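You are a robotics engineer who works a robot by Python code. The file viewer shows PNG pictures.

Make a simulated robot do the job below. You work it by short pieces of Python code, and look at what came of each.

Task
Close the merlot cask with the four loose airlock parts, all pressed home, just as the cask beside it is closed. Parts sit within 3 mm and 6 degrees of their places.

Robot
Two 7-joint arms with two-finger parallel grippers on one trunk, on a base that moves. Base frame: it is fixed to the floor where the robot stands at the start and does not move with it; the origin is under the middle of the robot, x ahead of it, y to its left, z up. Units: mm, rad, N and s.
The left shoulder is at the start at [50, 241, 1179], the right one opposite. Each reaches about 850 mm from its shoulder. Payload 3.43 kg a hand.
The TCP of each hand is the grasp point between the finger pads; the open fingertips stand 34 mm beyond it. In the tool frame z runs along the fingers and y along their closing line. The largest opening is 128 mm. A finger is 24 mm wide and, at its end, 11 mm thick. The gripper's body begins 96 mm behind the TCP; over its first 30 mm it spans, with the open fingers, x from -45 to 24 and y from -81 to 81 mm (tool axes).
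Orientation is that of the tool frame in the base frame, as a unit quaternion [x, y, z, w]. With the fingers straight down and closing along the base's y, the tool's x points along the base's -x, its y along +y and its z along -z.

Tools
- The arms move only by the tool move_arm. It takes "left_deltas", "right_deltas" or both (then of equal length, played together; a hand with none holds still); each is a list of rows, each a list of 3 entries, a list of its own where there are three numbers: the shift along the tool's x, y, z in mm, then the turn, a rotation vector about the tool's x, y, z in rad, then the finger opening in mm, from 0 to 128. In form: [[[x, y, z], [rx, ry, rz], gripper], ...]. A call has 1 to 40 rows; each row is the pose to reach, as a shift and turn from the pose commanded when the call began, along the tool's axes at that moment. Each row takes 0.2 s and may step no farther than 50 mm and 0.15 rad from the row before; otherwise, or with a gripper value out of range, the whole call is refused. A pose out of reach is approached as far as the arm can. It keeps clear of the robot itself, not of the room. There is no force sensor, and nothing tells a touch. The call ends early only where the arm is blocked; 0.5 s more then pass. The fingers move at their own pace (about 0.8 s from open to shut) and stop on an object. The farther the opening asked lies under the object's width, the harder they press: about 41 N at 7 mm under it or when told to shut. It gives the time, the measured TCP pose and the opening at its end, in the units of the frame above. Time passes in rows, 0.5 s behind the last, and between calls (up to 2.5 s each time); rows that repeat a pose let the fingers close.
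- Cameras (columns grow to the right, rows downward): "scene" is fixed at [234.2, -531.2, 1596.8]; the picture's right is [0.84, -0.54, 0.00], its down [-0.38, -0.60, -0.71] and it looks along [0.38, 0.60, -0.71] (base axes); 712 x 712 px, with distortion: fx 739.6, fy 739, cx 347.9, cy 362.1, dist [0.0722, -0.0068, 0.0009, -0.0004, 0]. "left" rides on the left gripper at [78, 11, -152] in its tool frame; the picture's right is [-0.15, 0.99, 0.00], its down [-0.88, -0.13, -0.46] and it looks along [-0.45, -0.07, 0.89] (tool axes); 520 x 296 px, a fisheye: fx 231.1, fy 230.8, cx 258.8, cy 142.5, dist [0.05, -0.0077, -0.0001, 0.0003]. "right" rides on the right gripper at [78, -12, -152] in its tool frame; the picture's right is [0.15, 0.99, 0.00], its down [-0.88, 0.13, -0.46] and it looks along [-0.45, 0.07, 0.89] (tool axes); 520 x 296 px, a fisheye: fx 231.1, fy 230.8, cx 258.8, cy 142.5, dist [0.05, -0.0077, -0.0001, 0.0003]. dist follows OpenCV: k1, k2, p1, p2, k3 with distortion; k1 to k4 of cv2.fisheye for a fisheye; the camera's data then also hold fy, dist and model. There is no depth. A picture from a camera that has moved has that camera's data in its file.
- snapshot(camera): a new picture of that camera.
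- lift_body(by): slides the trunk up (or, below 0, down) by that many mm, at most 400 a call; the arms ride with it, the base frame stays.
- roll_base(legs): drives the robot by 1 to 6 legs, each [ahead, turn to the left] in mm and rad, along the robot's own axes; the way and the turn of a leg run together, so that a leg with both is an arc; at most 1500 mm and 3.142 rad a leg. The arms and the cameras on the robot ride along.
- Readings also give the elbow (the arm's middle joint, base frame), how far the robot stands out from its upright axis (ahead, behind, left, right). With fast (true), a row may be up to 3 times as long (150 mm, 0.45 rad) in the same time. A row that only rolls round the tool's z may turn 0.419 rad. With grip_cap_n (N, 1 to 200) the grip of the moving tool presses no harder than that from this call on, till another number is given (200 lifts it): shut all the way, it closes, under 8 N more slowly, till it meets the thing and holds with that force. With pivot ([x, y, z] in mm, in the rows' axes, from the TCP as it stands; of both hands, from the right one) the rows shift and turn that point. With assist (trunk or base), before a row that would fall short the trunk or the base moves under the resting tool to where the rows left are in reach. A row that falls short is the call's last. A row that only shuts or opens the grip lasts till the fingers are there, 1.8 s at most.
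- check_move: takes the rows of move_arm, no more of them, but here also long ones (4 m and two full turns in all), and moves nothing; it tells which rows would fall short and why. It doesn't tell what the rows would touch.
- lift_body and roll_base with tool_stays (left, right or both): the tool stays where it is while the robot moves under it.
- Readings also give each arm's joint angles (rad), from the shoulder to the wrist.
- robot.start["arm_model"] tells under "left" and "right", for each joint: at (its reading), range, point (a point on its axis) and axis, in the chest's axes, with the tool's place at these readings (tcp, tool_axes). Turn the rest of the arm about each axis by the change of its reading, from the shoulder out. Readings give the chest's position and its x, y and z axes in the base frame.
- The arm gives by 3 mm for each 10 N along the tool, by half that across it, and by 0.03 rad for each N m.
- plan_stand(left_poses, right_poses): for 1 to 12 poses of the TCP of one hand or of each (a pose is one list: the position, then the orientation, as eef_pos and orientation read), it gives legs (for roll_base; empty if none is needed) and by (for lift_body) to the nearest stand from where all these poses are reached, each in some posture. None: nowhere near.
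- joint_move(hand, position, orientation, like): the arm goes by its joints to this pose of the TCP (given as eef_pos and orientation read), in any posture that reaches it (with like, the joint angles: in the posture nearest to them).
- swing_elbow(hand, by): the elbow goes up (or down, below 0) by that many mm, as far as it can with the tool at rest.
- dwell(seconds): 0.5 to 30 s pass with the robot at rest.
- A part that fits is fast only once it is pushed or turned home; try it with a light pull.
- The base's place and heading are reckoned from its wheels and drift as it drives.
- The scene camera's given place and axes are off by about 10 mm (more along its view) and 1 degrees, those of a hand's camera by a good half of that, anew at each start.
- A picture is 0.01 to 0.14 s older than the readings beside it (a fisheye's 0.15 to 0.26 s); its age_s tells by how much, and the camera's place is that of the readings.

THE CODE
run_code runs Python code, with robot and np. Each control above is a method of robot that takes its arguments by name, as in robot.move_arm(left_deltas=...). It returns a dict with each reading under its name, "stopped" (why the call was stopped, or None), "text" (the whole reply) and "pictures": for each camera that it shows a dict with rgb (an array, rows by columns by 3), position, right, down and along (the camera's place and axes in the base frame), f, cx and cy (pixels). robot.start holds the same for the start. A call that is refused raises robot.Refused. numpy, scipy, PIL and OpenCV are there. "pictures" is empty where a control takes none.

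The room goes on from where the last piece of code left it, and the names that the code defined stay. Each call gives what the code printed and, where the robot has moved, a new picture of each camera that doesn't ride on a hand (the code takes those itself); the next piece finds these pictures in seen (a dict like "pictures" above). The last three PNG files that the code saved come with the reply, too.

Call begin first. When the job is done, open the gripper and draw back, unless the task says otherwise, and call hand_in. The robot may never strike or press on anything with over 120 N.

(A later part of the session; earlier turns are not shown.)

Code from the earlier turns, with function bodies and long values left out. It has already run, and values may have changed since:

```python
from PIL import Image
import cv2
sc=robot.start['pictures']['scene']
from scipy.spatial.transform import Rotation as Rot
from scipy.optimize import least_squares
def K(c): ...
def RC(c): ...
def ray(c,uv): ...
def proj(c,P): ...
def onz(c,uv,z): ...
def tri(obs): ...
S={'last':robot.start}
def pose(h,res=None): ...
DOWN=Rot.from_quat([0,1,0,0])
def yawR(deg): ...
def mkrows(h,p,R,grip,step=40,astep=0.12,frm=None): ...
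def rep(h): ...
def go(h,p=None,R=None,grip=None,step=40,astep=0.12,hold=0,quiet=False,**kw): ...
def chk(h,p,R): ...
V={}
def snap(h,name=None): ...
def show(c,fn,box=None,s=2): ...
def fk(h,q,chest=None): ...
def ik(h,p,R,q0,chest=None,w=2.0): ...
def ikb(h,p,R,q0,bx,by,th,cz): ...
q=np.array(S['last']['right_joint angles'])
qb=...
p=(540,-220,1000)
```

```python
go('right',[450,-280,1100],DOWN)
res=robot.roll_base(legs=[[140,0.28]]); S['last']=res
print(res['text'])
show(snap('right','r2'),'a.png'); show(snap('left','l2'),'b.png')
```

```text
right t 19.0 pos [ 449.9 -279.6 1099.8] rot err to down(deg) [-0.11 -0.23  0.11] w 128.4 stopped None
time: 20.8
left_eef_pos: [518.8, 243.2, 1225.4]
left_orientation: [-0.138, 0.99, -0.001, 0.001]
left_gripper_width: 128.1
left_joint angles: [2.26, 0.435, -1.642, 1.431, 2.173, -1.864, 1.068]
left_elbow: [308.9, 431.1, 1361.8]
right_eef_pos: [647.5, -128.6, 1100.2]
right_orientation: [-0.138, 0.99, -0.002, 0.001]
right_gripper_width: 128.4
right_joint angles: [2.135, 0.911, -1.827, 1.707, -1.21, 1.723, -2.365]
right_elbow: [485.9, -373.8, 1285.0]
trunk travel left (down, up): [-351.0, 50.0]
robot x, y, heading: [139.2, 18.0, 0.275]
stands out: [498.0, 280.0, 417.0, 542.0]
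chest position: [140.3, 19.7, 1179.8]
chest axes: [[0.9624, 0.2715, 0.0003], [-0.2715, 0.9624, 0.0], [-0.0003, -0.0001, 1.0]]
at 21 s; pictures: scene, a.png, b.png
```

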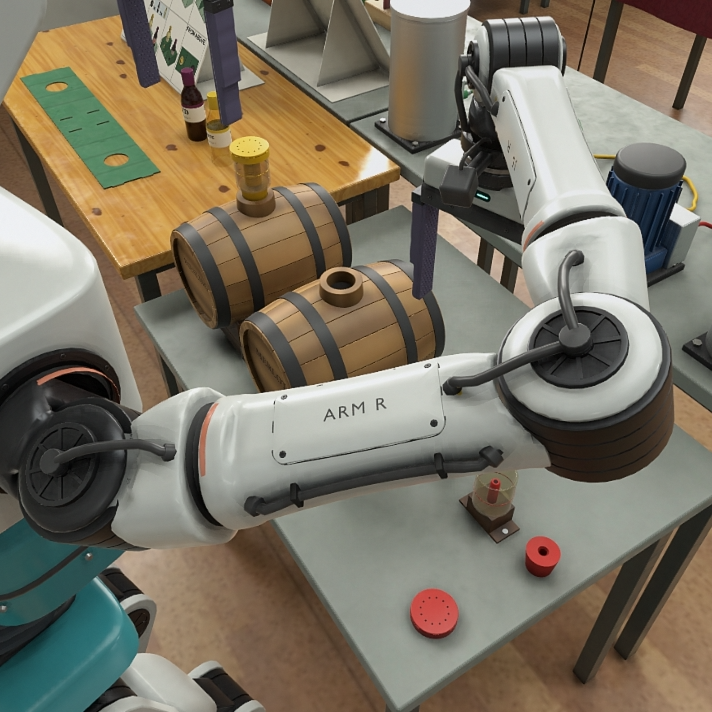

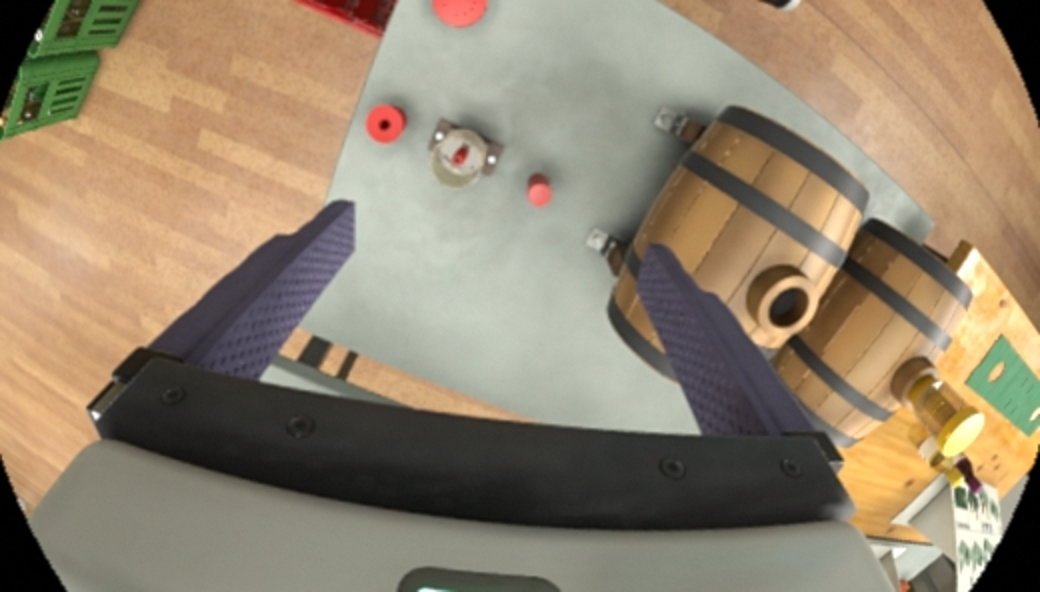

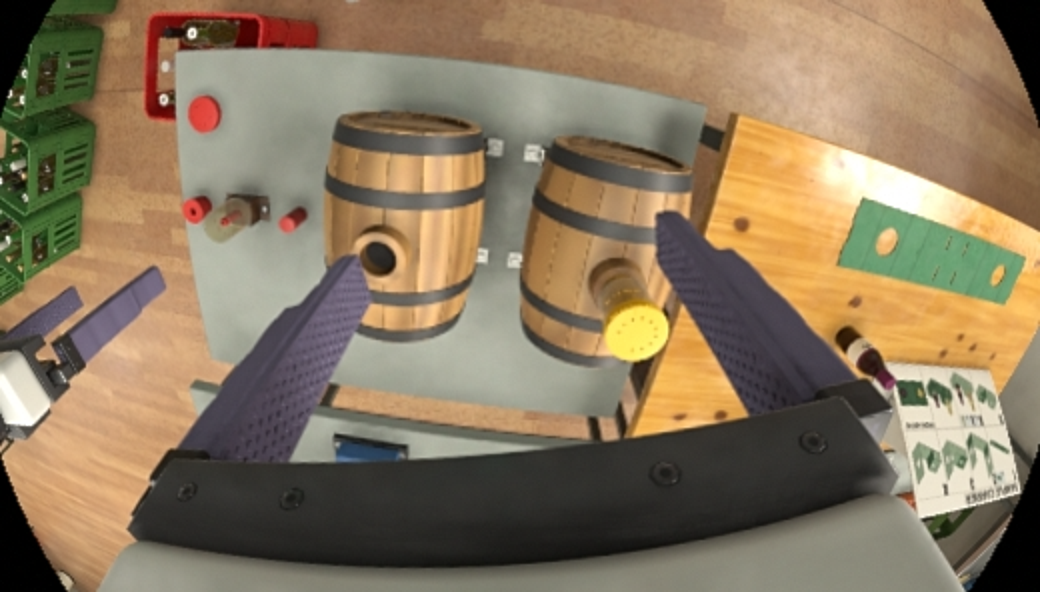

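```python
def tilt(yaw,pitch=0,roll=0): return yawR(yaw)*Rot.from_euler('yx',[pitch,roll],degrees=True)
views=[('c0',(600,-190,950),tilt(0)),('c1',(660,-160,930),tilt(25)),('c2',(660,-220,930),tilt(-35)),('c3',(650,-240,930),tilt(-85)),('c4',(600,-190,930),tilt(0,-20))]
for n,p,R in views[:4]:
    go('right',p,R,hold=2); snap('right',n)
def sheet(names,fn,s=1.5,cols=2):
    ims=[V[n]['rgb'] for n in names]
    while len(ims)%cols: ims.append(np.zeros_like(ims[0]))
    show(np.vstack([np.hstack(ims[i:i+cols]) for i in range(0,len(ims),cols)]),fn,s=s)
sheet(['c0','c1'],'a.png',2,1); sheet(['c2','c3'],'b.png',2,1)
print(S['last']['text'])
```

```text
right t 22.3 pos [ 602.4 -189.6  948.8] rot err to down(deg) [-0.11  0.23  0.  ] w 128.4 stopped None
right t 23.5 pos [ 659.1 -160.3  931.7] rot err to down(deg) [ 0.23 -0.12 25.07] w 128.4 stopped None
right t 25.9 pos [ 660.9 -221.1  931. ] rot err to down(deg) [ -0.12   0.12 -35.17] w 128.4 stopped None
right t 28.0 pos [ 648.5 -239.6  929.5] rot err to down(deg) [  0.    -0.13 -84.89] w 128.4 stopped None
time: 28.0
left_eef_pos: [519.9, 242.8, 1225.0]
left_orientation: [-0.139, 0.99, -0.001, 0.001]
left_gripper_width: 128.1
left_joint angles: [2.271, 0.426, -1.639, 1.407, 2.178, -1.88, 1.059]
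left_elbow: [306.8, 430.3, 1359.8]
right_eef_pos: [648.5, -239.6, 929.5]
right_orientation: [0.675, 0.738, 0.0, 0.001]
right_gripper_width: 128.4
right_joint angles: [1.967, 1.257, -2.065, 1.862, -1.489, 1.426, -0.815]
right_elbow: [433.1, -449.9, 1206.6]
right joints allow a turn about the tool's z of: [3.84, -2.094]
trunk travel left (down, up): [-347.0, 54.0]
robot x, y, heading: [139.5, 18.1, 0.275]
stands out: [501.0, 280.0, 415.0, 597.0]
chest position: [141.6, 17.7, 1172.7]
chest axes: [[0.9624, 0.2716, 0.0], [-0.2716, 0.9624, 0.0], [0.0, 0.0, 1.0]]
at 28 s; pictures: scene, a.png, b.png
```

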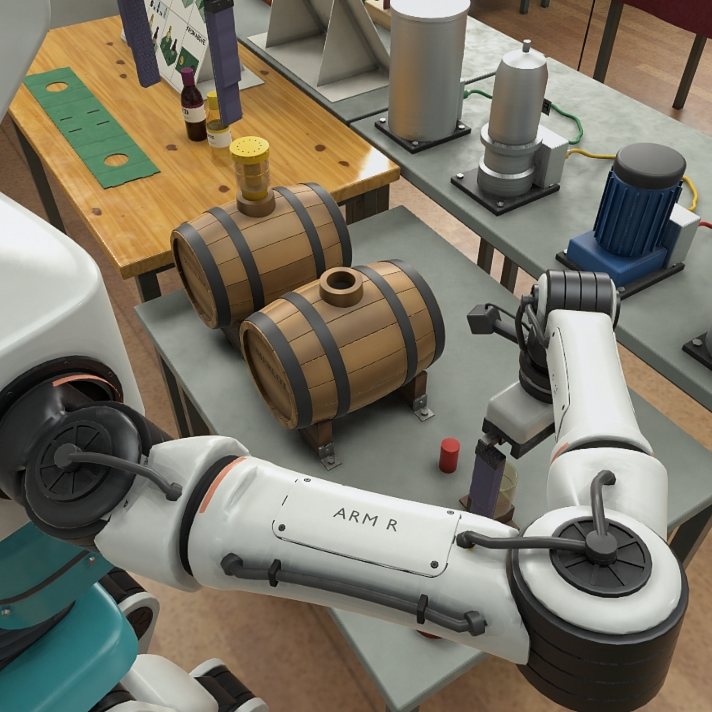

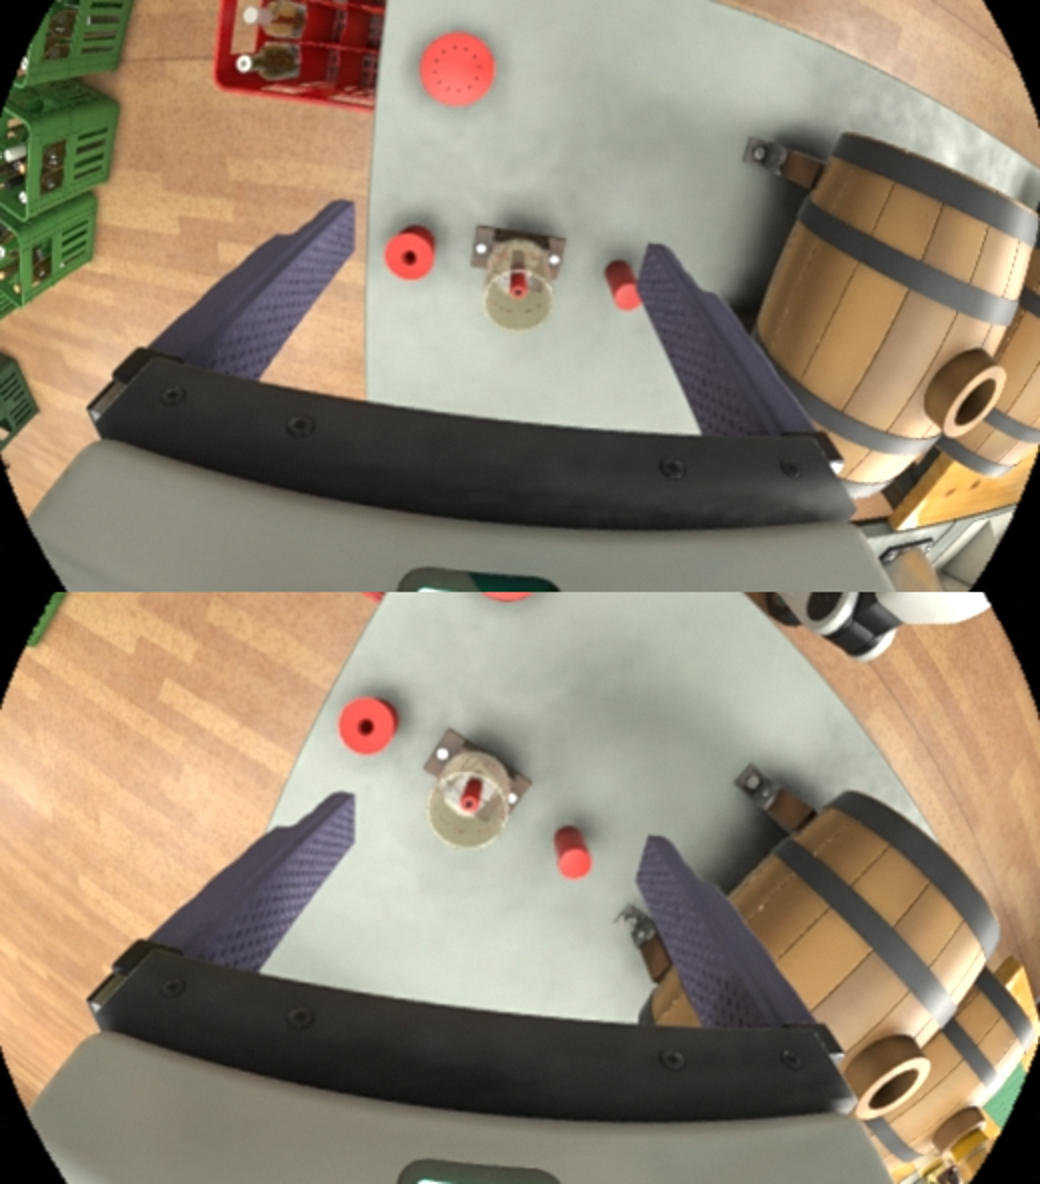

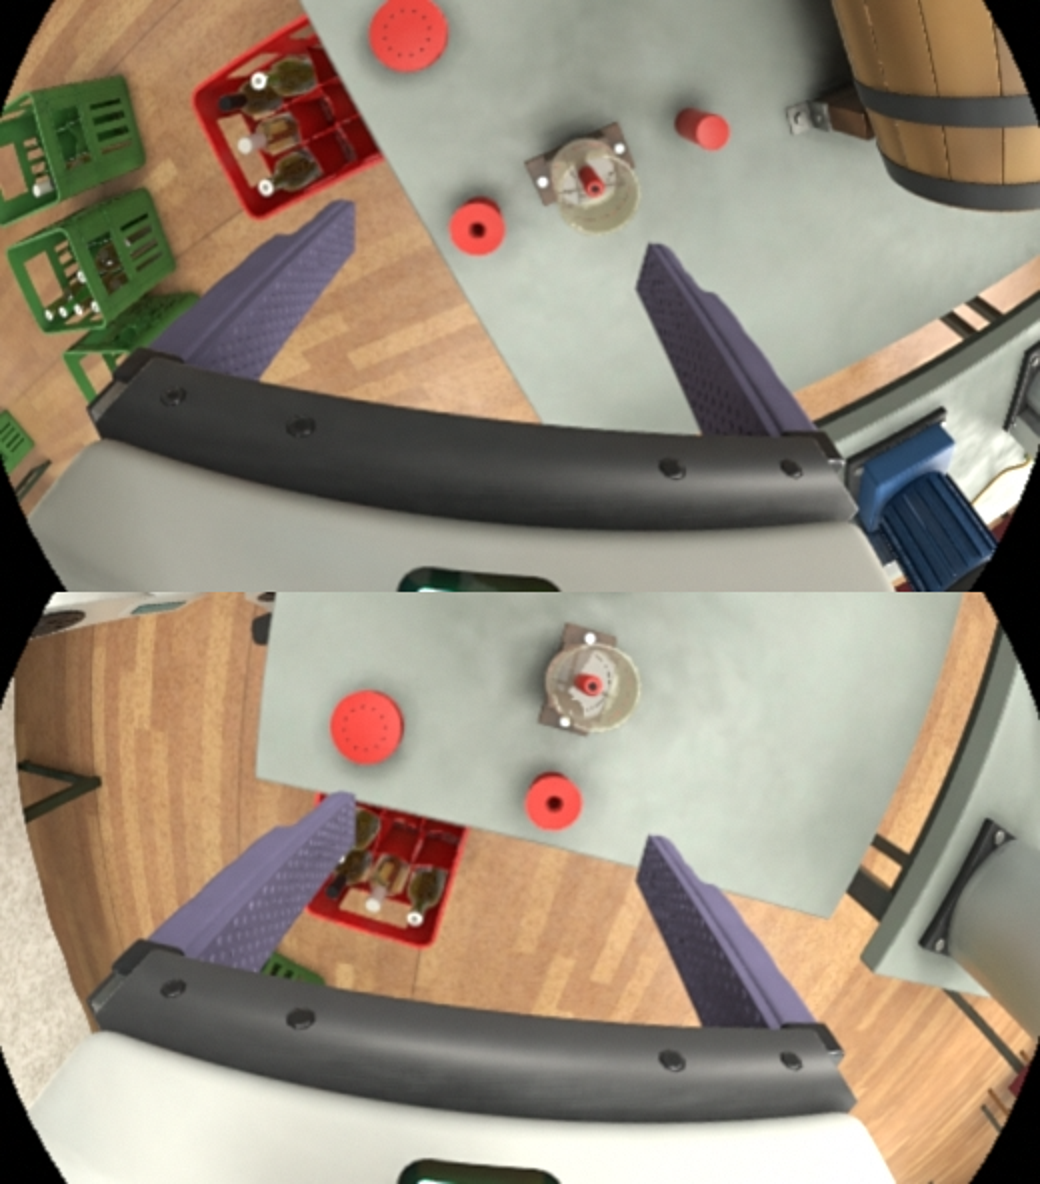

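```python
go('right',(640,-220,930),tilt(-10),hold=0)
views=[('c4',(700,-200,930),tilt(-10,22)),('c5',(590,-190,900),tilt(0,-22)),('c6',(590,-190,830),tilt(0,-25)),('c7',(600,-230,900),tilt(10,0,20))]
for n,p,R in views:
    go('right',p,R,hold=2); snap('right',n)
sheet(['c4','c5'],'a.png',2,1); sheet(['c6','c7'],'b.png',2,1)
print(S['last']['text'])
```

```text
right t 30.7 pos [ 640.9 -219.6  929.6] rot err to down(deg) [ 0.11 -0.11 -9.98] w 128.4 stopped None
right t 32.1 pos [ 699.1 -199.8  930.6] rot err to down(deg) [ 1.73 22.16 -9.58] w 128.4 stopped None
right t 33.9 pos [ 591.  -189.7  899.2] rot err to down(deg) [  0.   -22.15  -0.58] w 128.4 stopped None
right t 35.4 pos [ 588.6 -189.4  828.5] rot err to down(deg) [  0.12 -24.82   0.35] w 128.4 stopped None
right t 36.9 pos [ 601.2 -229.6  901. ] rot err to down(deg) [-19.95  -1.96   9.69] w 128.4 stopped None
time: 36.9
left_eef_pos: [519.7, 242.4, 1225.1]
left_orientation: [-0.138, 0.99, 0.0, 0.001]
left_gripper_width: 128.1
left_joint angles: [2.271, 0.424, -1.635, 1.403, 2.178, -1.885, 1.059]
left_elbow: [308.5, 428.9, 1357.6]
right_eef_pos: [601.2, -229.6, 901.0]
right_orientation: [-0.084, 0.981, -0.173, 0.017]
right_gripper_width: 128.4
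right_joint angles: [1.854, 1.107, -2.07, 2.094, -1.752, 1.602, -2.056]
right_elbow: [474.3, -418.2, 1203.6]
right joints allow a turn about the tool's z of: [5.061, -0.873]
trunk travel left (down, up): [-342.0, 59.0]
robot x, y, heading: [139.5, 18.0, 0.275]
stands out: [472.0, 280.0, 414.0, 580.0]
chest position: [139.2, 18.3, 1170.6]
chest axes: [[0.9624, 0.2716, 0.0002], [-0.2716, 0.9624, 0.0002], [-0.0001, -0.0002, 1.0]]
at 37 s; pictures: scene, a.png, b.png
```

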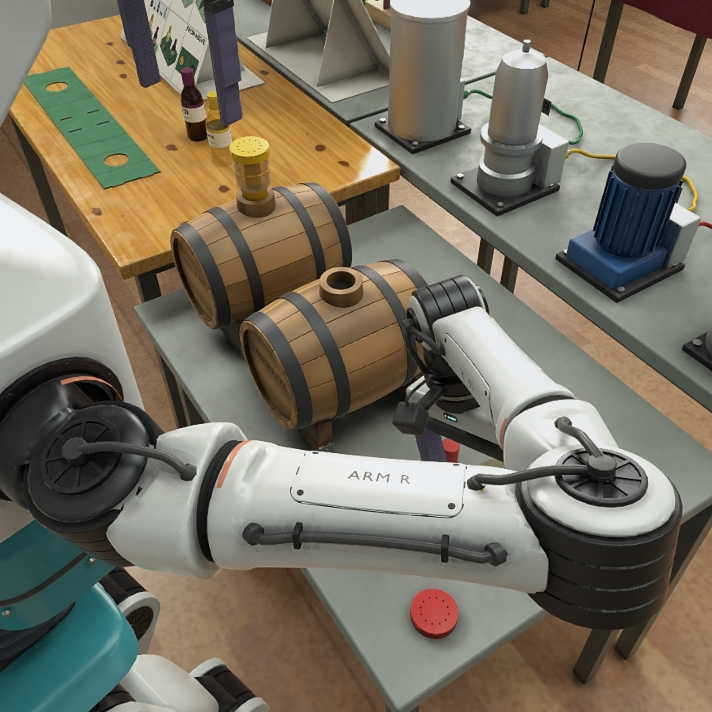

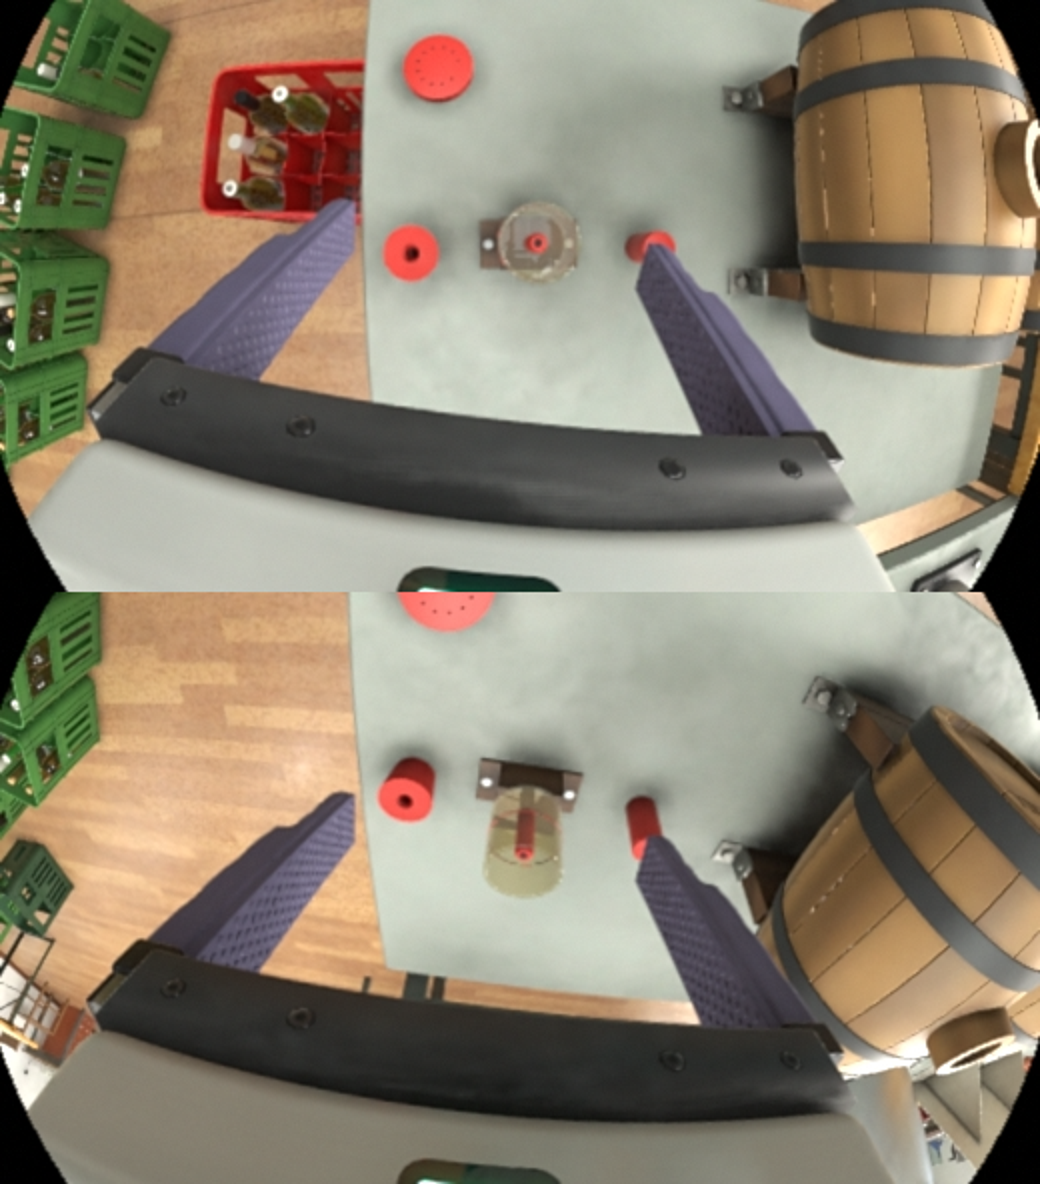

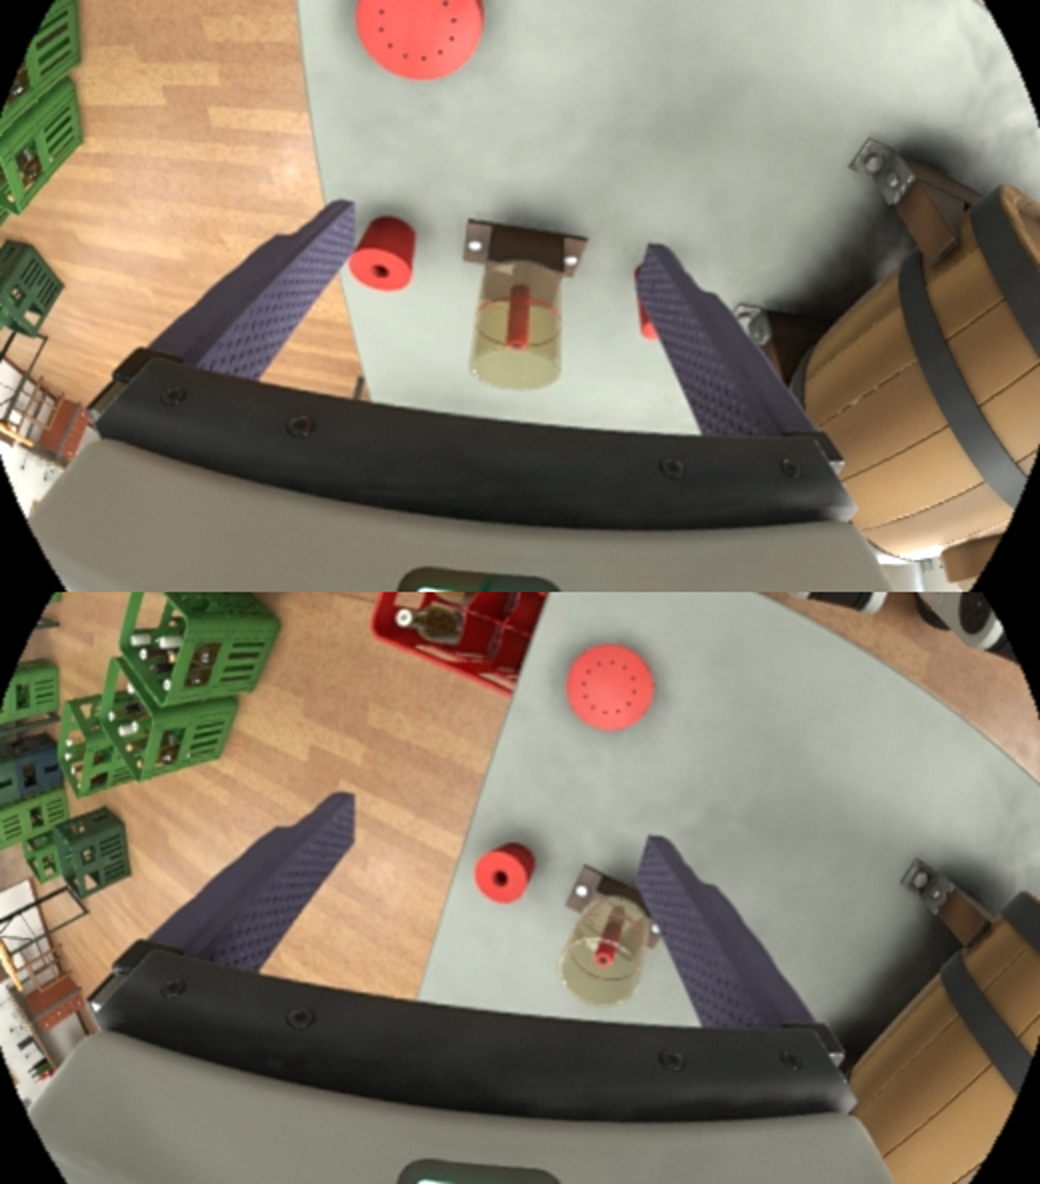

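```python
raw={
'c0':dict(s1=(481,248),s2=(554,260),bh=(410,257),th=(519,291),lid=(457,69),b1=(244,64),b2=(250,16)),
'c1':dict(s1=(442,161),s2=(513,207),bh=(366,135),th=(469,211)),
'c2':dict(s1=(543,182),s2=(619,148),bh=(478,230),th=(596,187),lid=(408,34),b1=(266,187),b2=(245,145),b3=(259,81)),
'c3':dict(s1=(565,130),s2=(590,46),bh=(554,211),th=(592,94),lid=(366,136),b1=(415,326),b2=(374,313)),
'c4':dict(s1=(488,244),bh=(412,254),th=(538,243),lid=(437,66),b1=(230,188),b2=(235,142),b3=(280,94)),
'c5':dict(s1=(486,190),s2=(570,202),bh=(405,208),th=(524,262)),
'c6':dict(s1=(475,245),s2=(571,260),bh=(380,270)),
'c7':dict(s1=(581,298),bh=(500,286),th=(604,368),lid=(610,95),b1=(404,26)),
'r2':dict(s1=(439,136),s2=(492,160),bh=(385,124)),
}
def blob(c,uv,rad,ch,sign,it=3):
    a=c['rgb'].astype(float); a=a[...,ch] if ch is not None else a.mean(2)
    u,v=uv; yy,xx=np.mgrid[:a.shape[0],:a.shape[1]]
    for _ in range(it):
        m=(xx-u)**2+(yy-v)**2<=rad**2
        w=sign*a[m]; w=np.clip(w-(0.5*w.max()+0.5*np.percentile(w,15)),0,None)
        u,v=(w*xx[m]).sum()/w.sum(),(w*yy[m]).sum()/w.sum()
    return np.array([u,v])
OBS=[]
for n,d in raw.items():
    for k,uv in d.items():
        uv=np.array(uv)/2-0.25; sg=0.35
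        if k in('s1','s2'): u=blob(V[n],uv,4,2,1)
        elif k in ('b1','b2','b3'): u=blob(V[n],uv,4.5,2,1); sg=0.6
        elif k=='bh': u=blob(V[n],uv,6,0,-1); sg=0.5
        elif k=='th': u=blob(V[n],uv,2.2,0,-1); sg=0.6
        else: u=uv; sg=0.6
        if np.linalg.norm(u-uv)>1: print(n,k,u-uv)
        OBS.append((n,k,u,sg))
def rel(c):
    Rt=c['tR'].as_matrix()
    return Rt.T@(c['position']-c['tp']), Rt.T@RC(c)
for n in ['c0','c3','c5']: print(rel(V[n]))
CAL={'right':np.zeros(6),'left':np.zeros(6),'scene':np.zeros(6)}
def cal(c,x=None,dv=None):
    x=CAL[c.get('cam','scene')] if x is None else x
    R0=RC(c); U,_,Vt=np.linalg.svd(R0); R0=U@Vt
    R=R0@Rot.from_rotvec(x[3:]).as_matrix(); p=np.array(c['position'])+R0@x[:3]
    if dv is not None:
        Q=Rot.from_rotvec(dv[3:]).as_matrix(); R=Q@R; p=c['tp']+Q@(p-c['tp'])+dv[:3]
    o=dict(c); o.update(position=p,right=R[:,0],down=R[:,1],along=R[:,2]); return o
def BA(OBS,cams=('right',),sp=0.5,sr=0.0015):
    names=sorted({o[0] for o in OBS}); keys=sorted({o[1] for o in OBS})
    P0=[tri([(cal(V[n]),u) for n,k,u,s in OBS if k==kk])[0] for kk in keys]
    nc=6*len(cams)
    def un(x): return {h:x[6*i:6*i+6] for i,h in enumerate(cams)}, x[nc:nc+6*len(names)].reshape(-1,6), x[nc+6*len(names):].reshape(-1,3)
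    def f(x):
        C,D,P=un(x); out=[]
        cs={n:cal(V[n],C.get(V[n]['cam']),D[i] if V[n]['cam']!='scene' else None) for i,n in enumerate(names)}
        for n,k,u,s in OBS: out.append((proj(cs[n],P[keys.index(k)])-u)/s)
        for h in cams: out+= [C[h][:3]/(5 if h!='scene' else 10),C[h][3:]/(0.01 if h!='scene' else 0.02)]
        out+=[(D[:,:3]/sp).ravel(),(D[:,3:]/sr).ravel()]
        return np.concatenate(out)
    x0=np.r_[np.concatenate([CAL[h] for h in cams]),np.zeros(6*len(names)),np.ravel(P0)]
    s=least_squares(f,x0,x_scale='jac',loss='soft_l1',f_scale=2)
    C,D,P=un(s.x); sd=np.sqrt(np.diag(np.linalg.inv(s.jac.T@s.jac))); Cs,Ds,Ps=un(sd)
    rr=f(s.x)[:2*len(OBS)].reshape(-1,2)
    print('rms',np.sqrt((rr**2).mean()),'bad',[(o[0],o[1],(r_*o[3]).round(1)) for o,r_ in zip(OBS,rr) if np.linalg.norm(r_)>2.5])
    for h in cams: print(h,C[h][:3],np.degrees(C[h][3:]),'+-',Cs[h][:3],np.degrees(Cs[h][3:]))
    for k,p_,s_ in zip(keys,P,Ps): print(k,p_,s_)
    print('view dev',np.abs(D[:,:3]).max(),np.degrees(np.abs(D[:,3:]).max()))
    return C,dict(zip(names,D)),dict(zip(keys,P))
C,D,P=BA(OBS)
```

```text
c2 th [-0.64  0.81]
(array([  76.12,  -14.01, -153.87]), array([[ 0.15, -0.88, -0.45],
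       [ 0.99,  0.13,  0.07],
       [ 0.  , -0.46,  0.89]]))
(array([  76.3 ,  -11.23, -151.63]), array([[ 0.15, -0.88, -0.45],
       [ 0.99,  0.13,  0.07],
       [ 0.  , -0.45,  0.89]]))
(array([  77.52,  -11.45, -152.5 ]), array([[ 0.15, -0.88, -0.45],
       [ 0.99,  0.13,  0.07],
       [ 0.  , -0.46,  0.89]]))
rms 0.30764370624002374 bad []
right [ 7.67  2.66 -1.09] [-0.04  0.35 -0.17] +- [1.   1.07 1.64] [0.14 0.17 0.21]
b1 [ 556.41 -688.22  304.12] [ 2.29  8.95 13.92]
b2 [ 468.77 -676.23  309.43] [ 3.84 10.44 16.41]
b3 [ 386.77 -585.27  300.8 ] [10.08 15.51 30.31]
bh [ 691.1  -261.41  752.24] [0.7  0.64 1.24]
lid [ 535.75 -241.15  727.41] [0.81 0.8  2.91]
s1 [ 686.27 -203.28  723.95] [0.62 0.56 1.15]
s2 [ 687.37 -136.55  723.76] [0.72 0.72 1.27]
th [ 686.46 -170.18  797.94] [0.75 0.67 1.49]
view dev 0.459258264979573 0.0860202862385529
at 37 s; pictures: none, as the robot has not moved
```

```python
CAL['right']=C['right']
def settle(h='right',t=0.5):
    S['last']=robot.dwell(seconds=t); return pose(h)
for i in range(3):
    print(settle()[0]); c=snap('right'); print(c['position'],rel(c)[0])
go('right',(620,-150,1100),DOWN)
for i in range(3):
    print(settle()[0]); c=snap('right'); print(c['position'],rel(c)[0])
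print(np.array(V['c0']['right']).tolist(), robot.snapshot(camera='right')['text'])
```

```text
[ 601.3 -229.4  900.6]
[ 517.8 -203.9 1047.8] [  77.29  -13.51 -152.1 ]
[ 601.3 -229.4  900.5]
[ 518.2 -204.5 1047.6] [  77.    -14.1  -151.78]
[ 601.3 -229.4  900.6]
[ 518.2 -204.6 1047.6] [  77.01  -14.16 -151.65]
right t 40.1 pos [ 617.9 -151.2 1100.7] rot err to down(deg) [-0.11  0.11 -0.11] w 128.4 stopped None
[ 617.8 -150.2 1100.3]
[ 540.6 -163.5 1251.7] [  77.2   -13.91 -151.35]
[ 617.8 -150.3 1100.2]
[ 540.6 -163.5 1251.6] [  77.2   -13.81 -151.35]
[ 617.8 -150.3 1100.2]
[ 540.6 -163.5 1251.6] [  77.2   -13.81 -151.35]
[-0.1472, 0.9891, -0.0017] taken
at 42 s; pictures: scene
```

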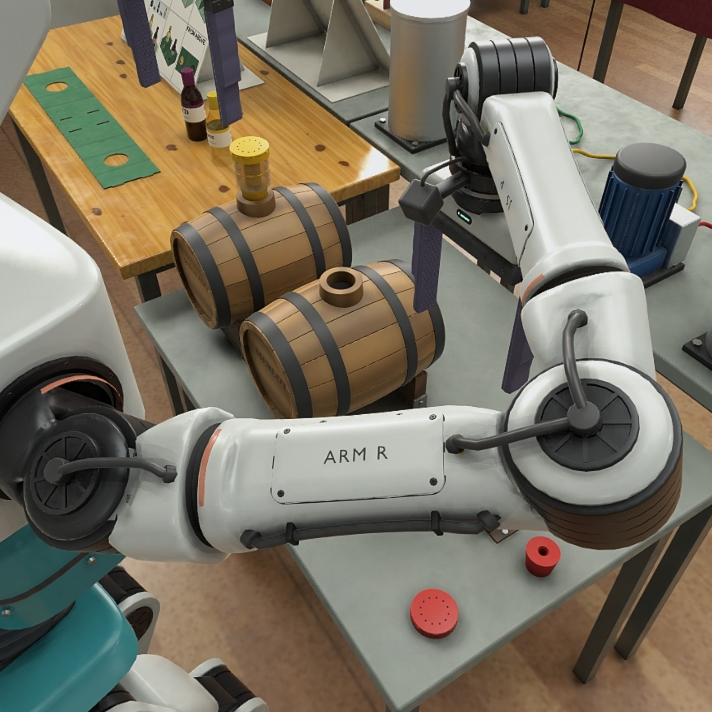

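```python
from scipy import ndimage as ndi
def redmap(c):
    a=c['rgb'].astype(float); return a[...,0]-0.5*(a[...,1]+a[...,2])
def contour(c,seed,box=45,up=4,mp=redmap,thr=25,excl=True):
    m=mp(c); u,v=np.round(seed).astype(int); H,W=m.shape
    if not(0<=u<W and 0<=v<H): return np.zeros((0,2))
    lab,n=ndi.label(m>thr); 
    sub=lab[max(v-4,0):v+5,max(u-4,0):u+5]
    if sub.max()==0: return np.zeros((0,2))
    k=np.bincount(sub[sub>0]).argmax(); mask=ndi.binary_fill_holes(lab==k)
    cs=max(cv2.findContours(mask.astype(np.uint8),cv2.RETR_EXTERNAL,cv2.CHAIN_APPROX_NONE)[0],key=len)[:,0,:].astype(float)
    sm=ndi.gaussian_filter(mask.astype(float),1.5); gy,gx=np.gradient(sm); out=[]
    a=c['rgb'].astype(float)
    for x,y in cs:
        if x<4 or y<4 or x>W-5 or y>H-5: continue
        n_=-np.array([gx[int(y),int(x)],gy[int(y),int(x)]]); n_/=np.linalg.norm(n_)+1e-9
        t=np.linspace(-3,3,61); pr=ndi.map_coordinates(m,[y+t*n_[1],x+t*n_[0]],order=1)
        o=[ndi.map_coordinates(a[...,i],[[y+3*n_[1]],[x+3*n_[0]]],order=1)[0] for i in range(3)]
        if excl and o[2]>o[1]+6: continue
        lv=0.5*(pr[:8].mean()+pr[-5:].mean()); i=np.where((pr[:-1]>=lv)&(pr[1:]<lv))[0]
        if len(i)==0: continue
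        i=i[-1]; tt=t[i]+0.1*(pr[i]-lv)/(pr[i]-pr[i+1]); out.append([x+tt*n_[0],y+tt*n_[1]])
    return np.array(out).reshape(-1,2)
def coneres(c,pts,x,y,z0,z1,r0,r1,d=None):
    d=ray(c,pts) if d is None else d
    ks=np.linspace(0,1,41); zs=z0+(z1-z0)*ks; rs=r0+(r1-r0)*ks
    p=c['position']; t=(zs[None]-p[2])/d[:,2:3]
    X=p[0]+t*d[:,0:1]-x; Y=p[1]+t*d[:,1:2]-y; rr=np.hypot(X,Y)
    e=rr-rs[None]; i=e.argmin(1); j=np.arange(len(d))
    nx,ny=X[j,i]/rr[j,i],Y[j,i]/rr[j,i]
    sc_=np.abs(d[:,2])/np.sqrt(d[:,2]**2+(nx*d[:,0]+ny*d[:,1])**2)
    return e[j,i]*sc_
CV={n:cal(V[n],None,D[n]) for n in D}
def fitcone(cs,x0,seedP,cyl=False,fixz0=None,**kw):
    data=[(c,contour(c,proj(c,seedP),**kw)) for c in cs]; data=[(c,p,ray(c,p)) for c,p in data if len(p)>10]
    def f(x):
        x=x.copy()
        if cyl: x[5]=x[4]
        if fixz0: x[2]=fixz0
        return np.concatenate([coneres(c,p,*x,d=d) for c,p,d in data])
    s=least_squares(f,np.array(x0,float),loss='soft_l1',f_scale=0.5)
    print(s.x,'rms',np.median(np.abs(s.fun)).round(2),len(data)); return s.x
bung=fitcone(CV.values(),[691,-261,720,752,17,20],[691,-261,740])
cap=fitcone(CV.values(),[690,-75,720,770,12,12],[690,-78,740])
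lid=fitcone(CV.values(),[536,-241,718,730,28,28],[536,-241,728])
def circ(c,P,r,n=60,ax=None):
    a=np.linspace(0,2*np.pi,n); e=np.c_[r*np.cos(a),r*np.sin(a),0*a]
    if ax is not None: e=Rot.align_vectors([ax],[[0,0,1]])[0].apply(e)
    return proj(c,np.array(P)+e)
def zoom(c,ctr,half=40,s=6,circles=(),pts=(),gain=1.0):
    u,v=np.round(proj(c,ctr) if len(ctr)==3 else ctr).astype(int)
    hx,hy=(half,half) if np.isscalar(half) else half
    im=np.array(Image.fromarray(c['rgb']).crop((u-hx,v-hy,u+hx,v+hy)).resize((2*hx*s,2*hy*s),Image.BICUBIC))
    im=np.clip(im*gain,0,255).astype(np.uint8)
    T=lambda p:(np.array(p)-[u-hx,v-hy]+0.5)*s-0.5
    for P_,r_ in circles:
        for p in T(circ(c,P_,r_,n=37)): cv2.circle(im,tuple(np.round(p).astype(int).tolist()),1,(0,255,255),-1)
    for p in pts:
        p=T(proj(c,p) if len(p)==3 else p); cv2.drawMarker(im,tuple(np.round(p).astype(int).tolist()),(0,0,255),cv2.MARKER_CROSS,8)
    cv2.putText(im,f'{u-hx},{v-hy} x{s}',(3,12),cv2.FONT_HERSHEY_SIMPLEX,0.45,(255,255,255),1)
    return im
def grid(ims,fn,cols=3):
    ims=list(ims)
    while len(ims)%cols: ims.append(np.zeros_like(ims[0]))
    Image.fromarray(np.vstack([np.hstack(ims[i:i+cols]) for i in range(0,len(ims),cols)])).save(fn)
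cc=[((686.5,-170.1,822),26),((686.5,-170.1,755),26),((686.5,-170.1,798),6)]
grid([zoom(CV[n],(686.5,-170,780),48,5,cc) for n in ['c0','c1','c3','c4','c5','c6']],'a.png')
```

```text
[ 690.81 -262.06  719.51  753.3    16.38   21.48] rms 0.25 9
[692.99 -74.37 719.63 767.87  12.31  12.89] rms 0.23 6
[ 535.76 -241.    721.56  730.81   29.14   29.24] rms 0.21 7
at 42 s; pictures: a.png
```

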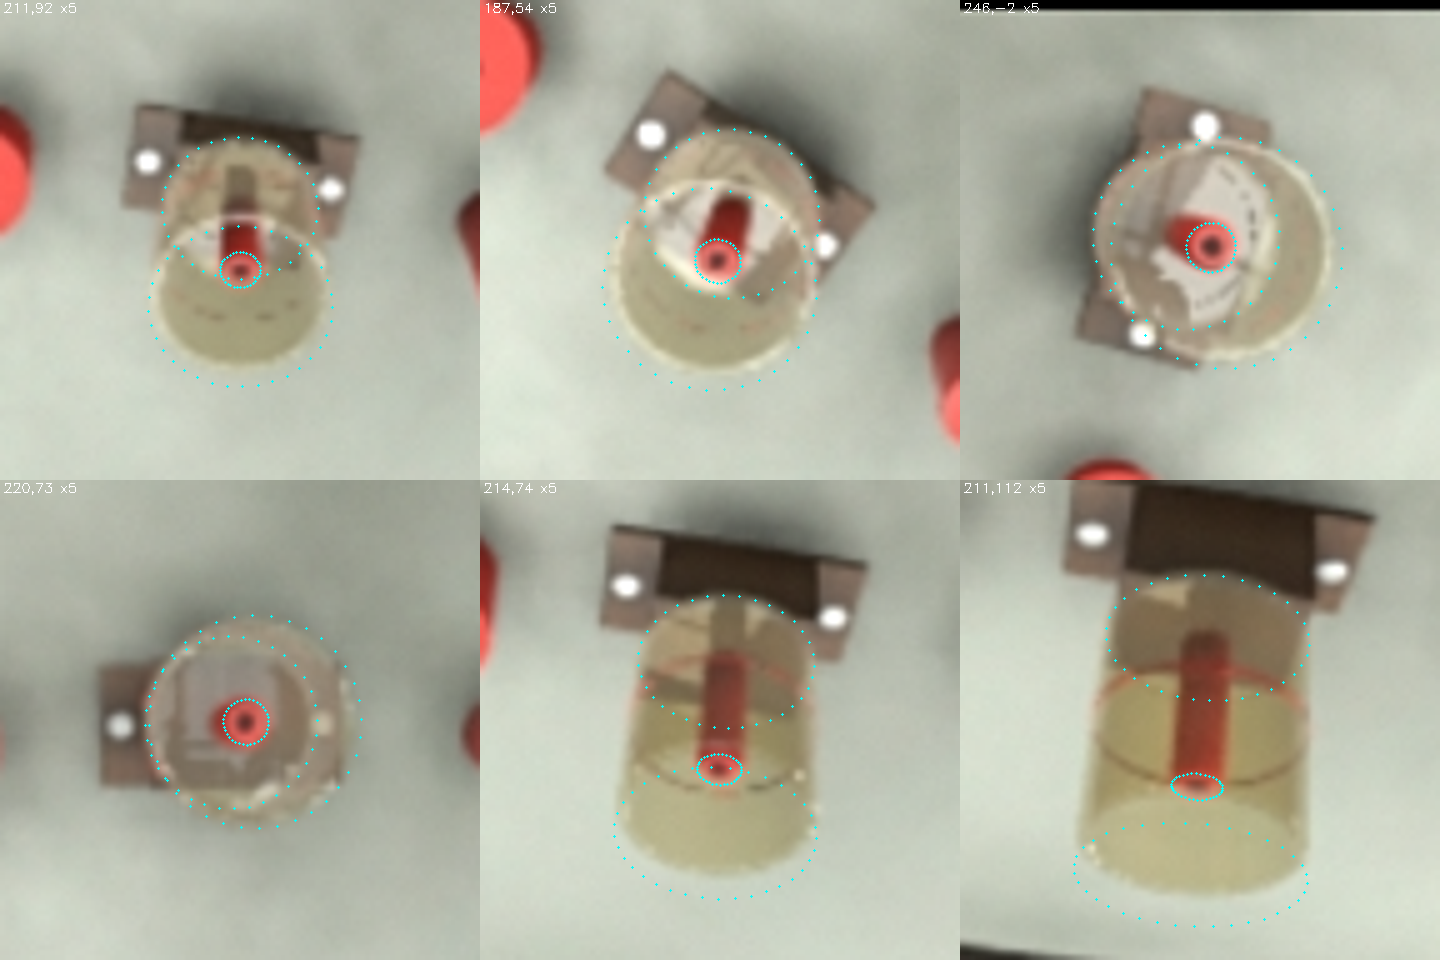

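```python
cc=[((686.5,-170.1,815),25.3),((686.5,-170.1,755),25.3),((686.5,-170.1,783),25.3),((686.5,-170.1,798),6)]
grid([zoom(CV[n],(686.5,-170,780),48,5,cc) for n in ['c0','c1','c3','c4','c5','c6']],'a.png')
def lookR(yaw,elev):
    # tool z heading yaw (deg), elev deg below horizontal; camera under the hand
    return tilt(yaw,-(90-elev))
ql=np.array(S['last']['left_joint angles'])
def ikn(h,p,R,q0=None):
    x,y,th=S['last']['robot x, y, heading']; ch=S['last']['chest position']
    q0=np.array(S['last'][h+'_joint angles']) if q0 is None else q0
    qq,e,mg=ikb(h,p,R,q0,ch[0],ch[1],th,ch[2])
    el=Rot.from_euler('z',th).apply(fk(h,qq,[0,0,ch[2]])[2])+[ch[0],ch[1],0]
    return qq,round(e,1),round(mg,2),el[3],el[5]
for p,R in [((520,250,1080),lookR(0,45)),((540,250,1060),lookR(-20,35)),((540,250,1060),lookR(-45,35)),((560,240,1060),lookR(-60,40))]:
    print(p,ikn('left',p,R),'cam',np.array(p)+R.apply([78,11,-152]))
```

```text
(520, 250, 1080) (array([ 1.98,  0.87, -1.66,  2.46,  1.14, -1.34,  1.42]), np.float64(0.1), np.float64(0.05), array([ 254.47,  533.72, 1258.04]), array([ 353.19,  249.91, 1246.96])) cam [ 357.37  261.   1132.33]
(540, 250, 1060) (array([ 1.79,  1.13, -1.7 ,  2.46,  0.92, -0.87,  1.  ]), np.float64(0.1), np.float64(0.05), array([ 192.19,  566.53, 1202.72]), array([ 358.38,  316.04, 1195.47])) cam [ 384.72  318.22 1083.29]
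(540, 250, 1060) (array([ 1.77,  1.22, -1.71,  2.23,  1.73, -0.61, -0.1 ]), np.float64(0.1), np.float64(0.29), array([ 166.43,  571.88, 1194.79]), array([ 403.28,  386.63, 1195.4 ])) cam [ 428.1   377.46 1083.29]
(560, 240, 1060) (array([ 1.59,  1.05, -1.47,  1.97,  2.02, -0.89, -0.52]), np.float64(0.1), np.float64(0.55), array([ 219.66,  560.44, 1178.63]), array([ 469.55,  396.51, 1211.72])) cam [ 486.24  389.76 1097.95]
at 42 s; pictures: a.png
```

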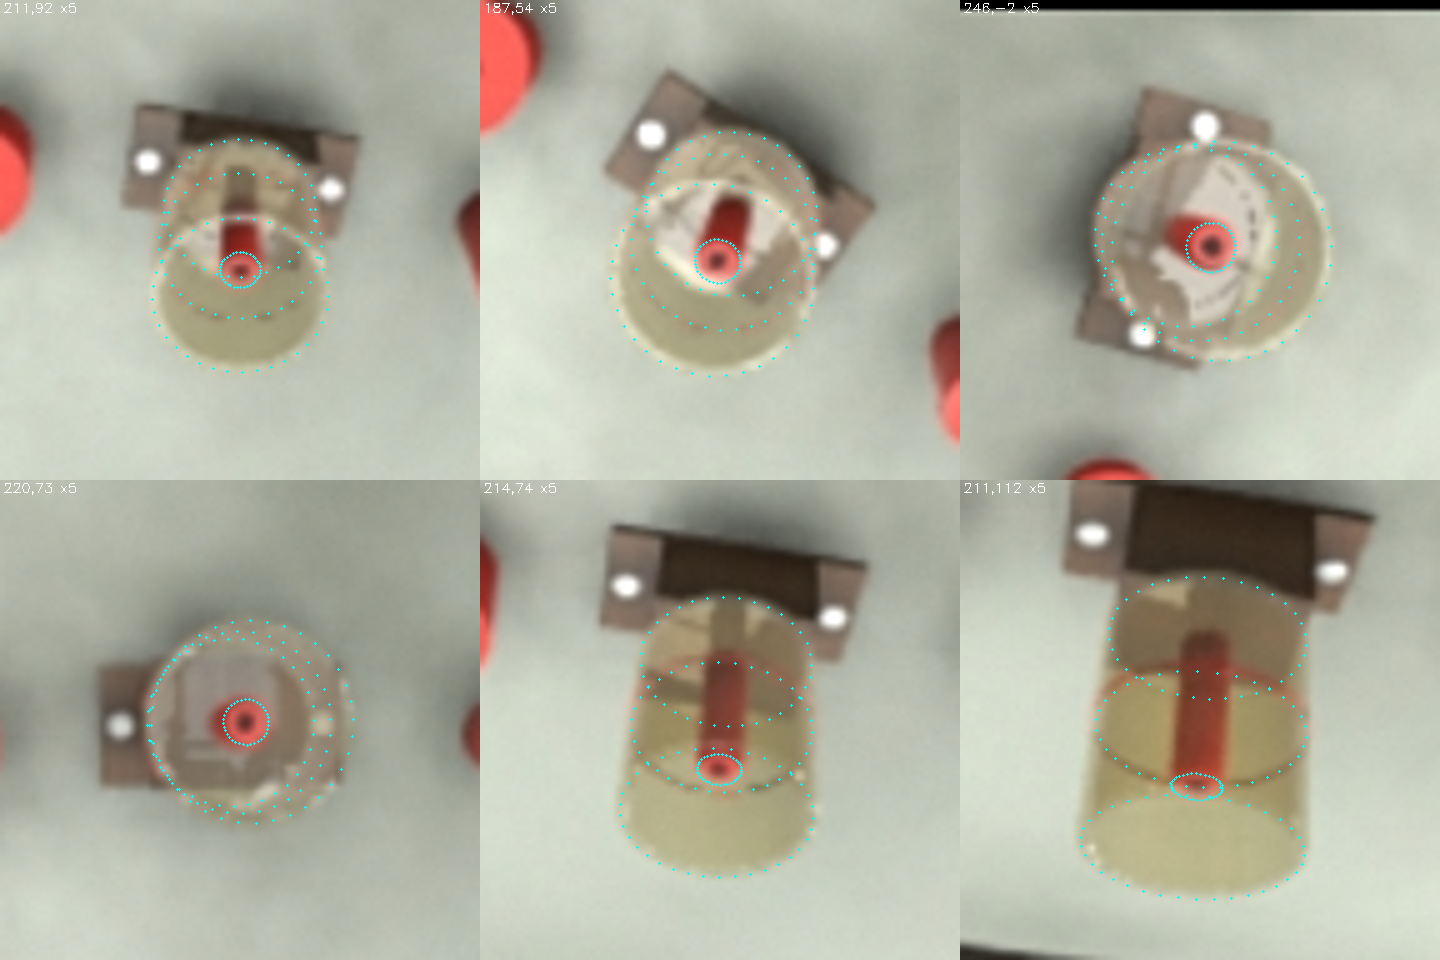

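```python
print(tri([(sc,(249.5,146.5)),(V['l2'],(318,166))]))
go('right',(620,-220,1050),DOWN)
go('left',(560,260,1200),tilt(0,0),hold=1); snap('left','l3')
go('left',(540,270,1120),lookR(-10,55),hold=1); snap('left','l4')
go('left',(540,270,1060),lookR(-20,40),hold=1); snap('left','l5')
sheet(['l3','l4'],'a.png',2,1); sheet(['l5'],'b.png',3,1)
print(S['last']['text'])
```

```text
(array([ 633.35,  355.27, 1065.19]), [array([-1.5,  1.2]), array([-0.4,  1.6])])
right t 42.6 pos [ 620.5 -220.1 1048.9] rot err to down(deg) [0.23 0.   0.  ] w 128.4 stopped None
left t 43.7 pos [ 560.2  259.9 1200.1] rot err to down(deg) [ 0.34  0.11 -0.34] w 128.1 stopped None
left t 45.4 pos [ 539.6  269.9 1118.8] rot err to down(deg) [ -3.15 -35.07  -9.44] w 128.1 stopped None
left t 46.6 pos [ 542.   269.9 1061.1] rot err to down(deg) [ -8.8  -49.22 -18.78] w 128.1 stopped None
time: 46.6
left_eef_pos: [542.0, 269.9, 1061.1]
left_orientation: [0.158, 0.893, -0.074, 0.414]
left_gripper_width: 128.1
left_joint angles: [1.943, 1.138, -1.801, 2.388, 1.148, -0.859, 0.843]
left_elbow: [182.0, 565.5, 1220.9]
right_eef_pos: [620.6, -220.5, 1048.6]
right_orientation: [0.0, 1.0, 0.0, -0.001]
right_gripper_width: 128.4
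right_joint angles: [2.122, 1.243, -1.848, 1.913, -1.321, 1.745, -2.199]
right_elbow: [432.9, -450.6, 1229.8]
left joints allow a turn about the tool's z of: [4.189, -2.269]
trunk travel left (down, up): [-342.0, 59.0]
robot x, y, heading: [139.5, 18.0, 0.275]
stands out: [525.0, 280.0, 575.0, 594.0]
chest position: [140.7, 19.0, 1171.6]
chest axes: [[0.9624, 0.2716, 0.0], [-0.2716, 0.9624, 0.0001], [0.0001, -0.0001, 1.0]]
at 47 s; pictures: scene, a.png, b.png
```

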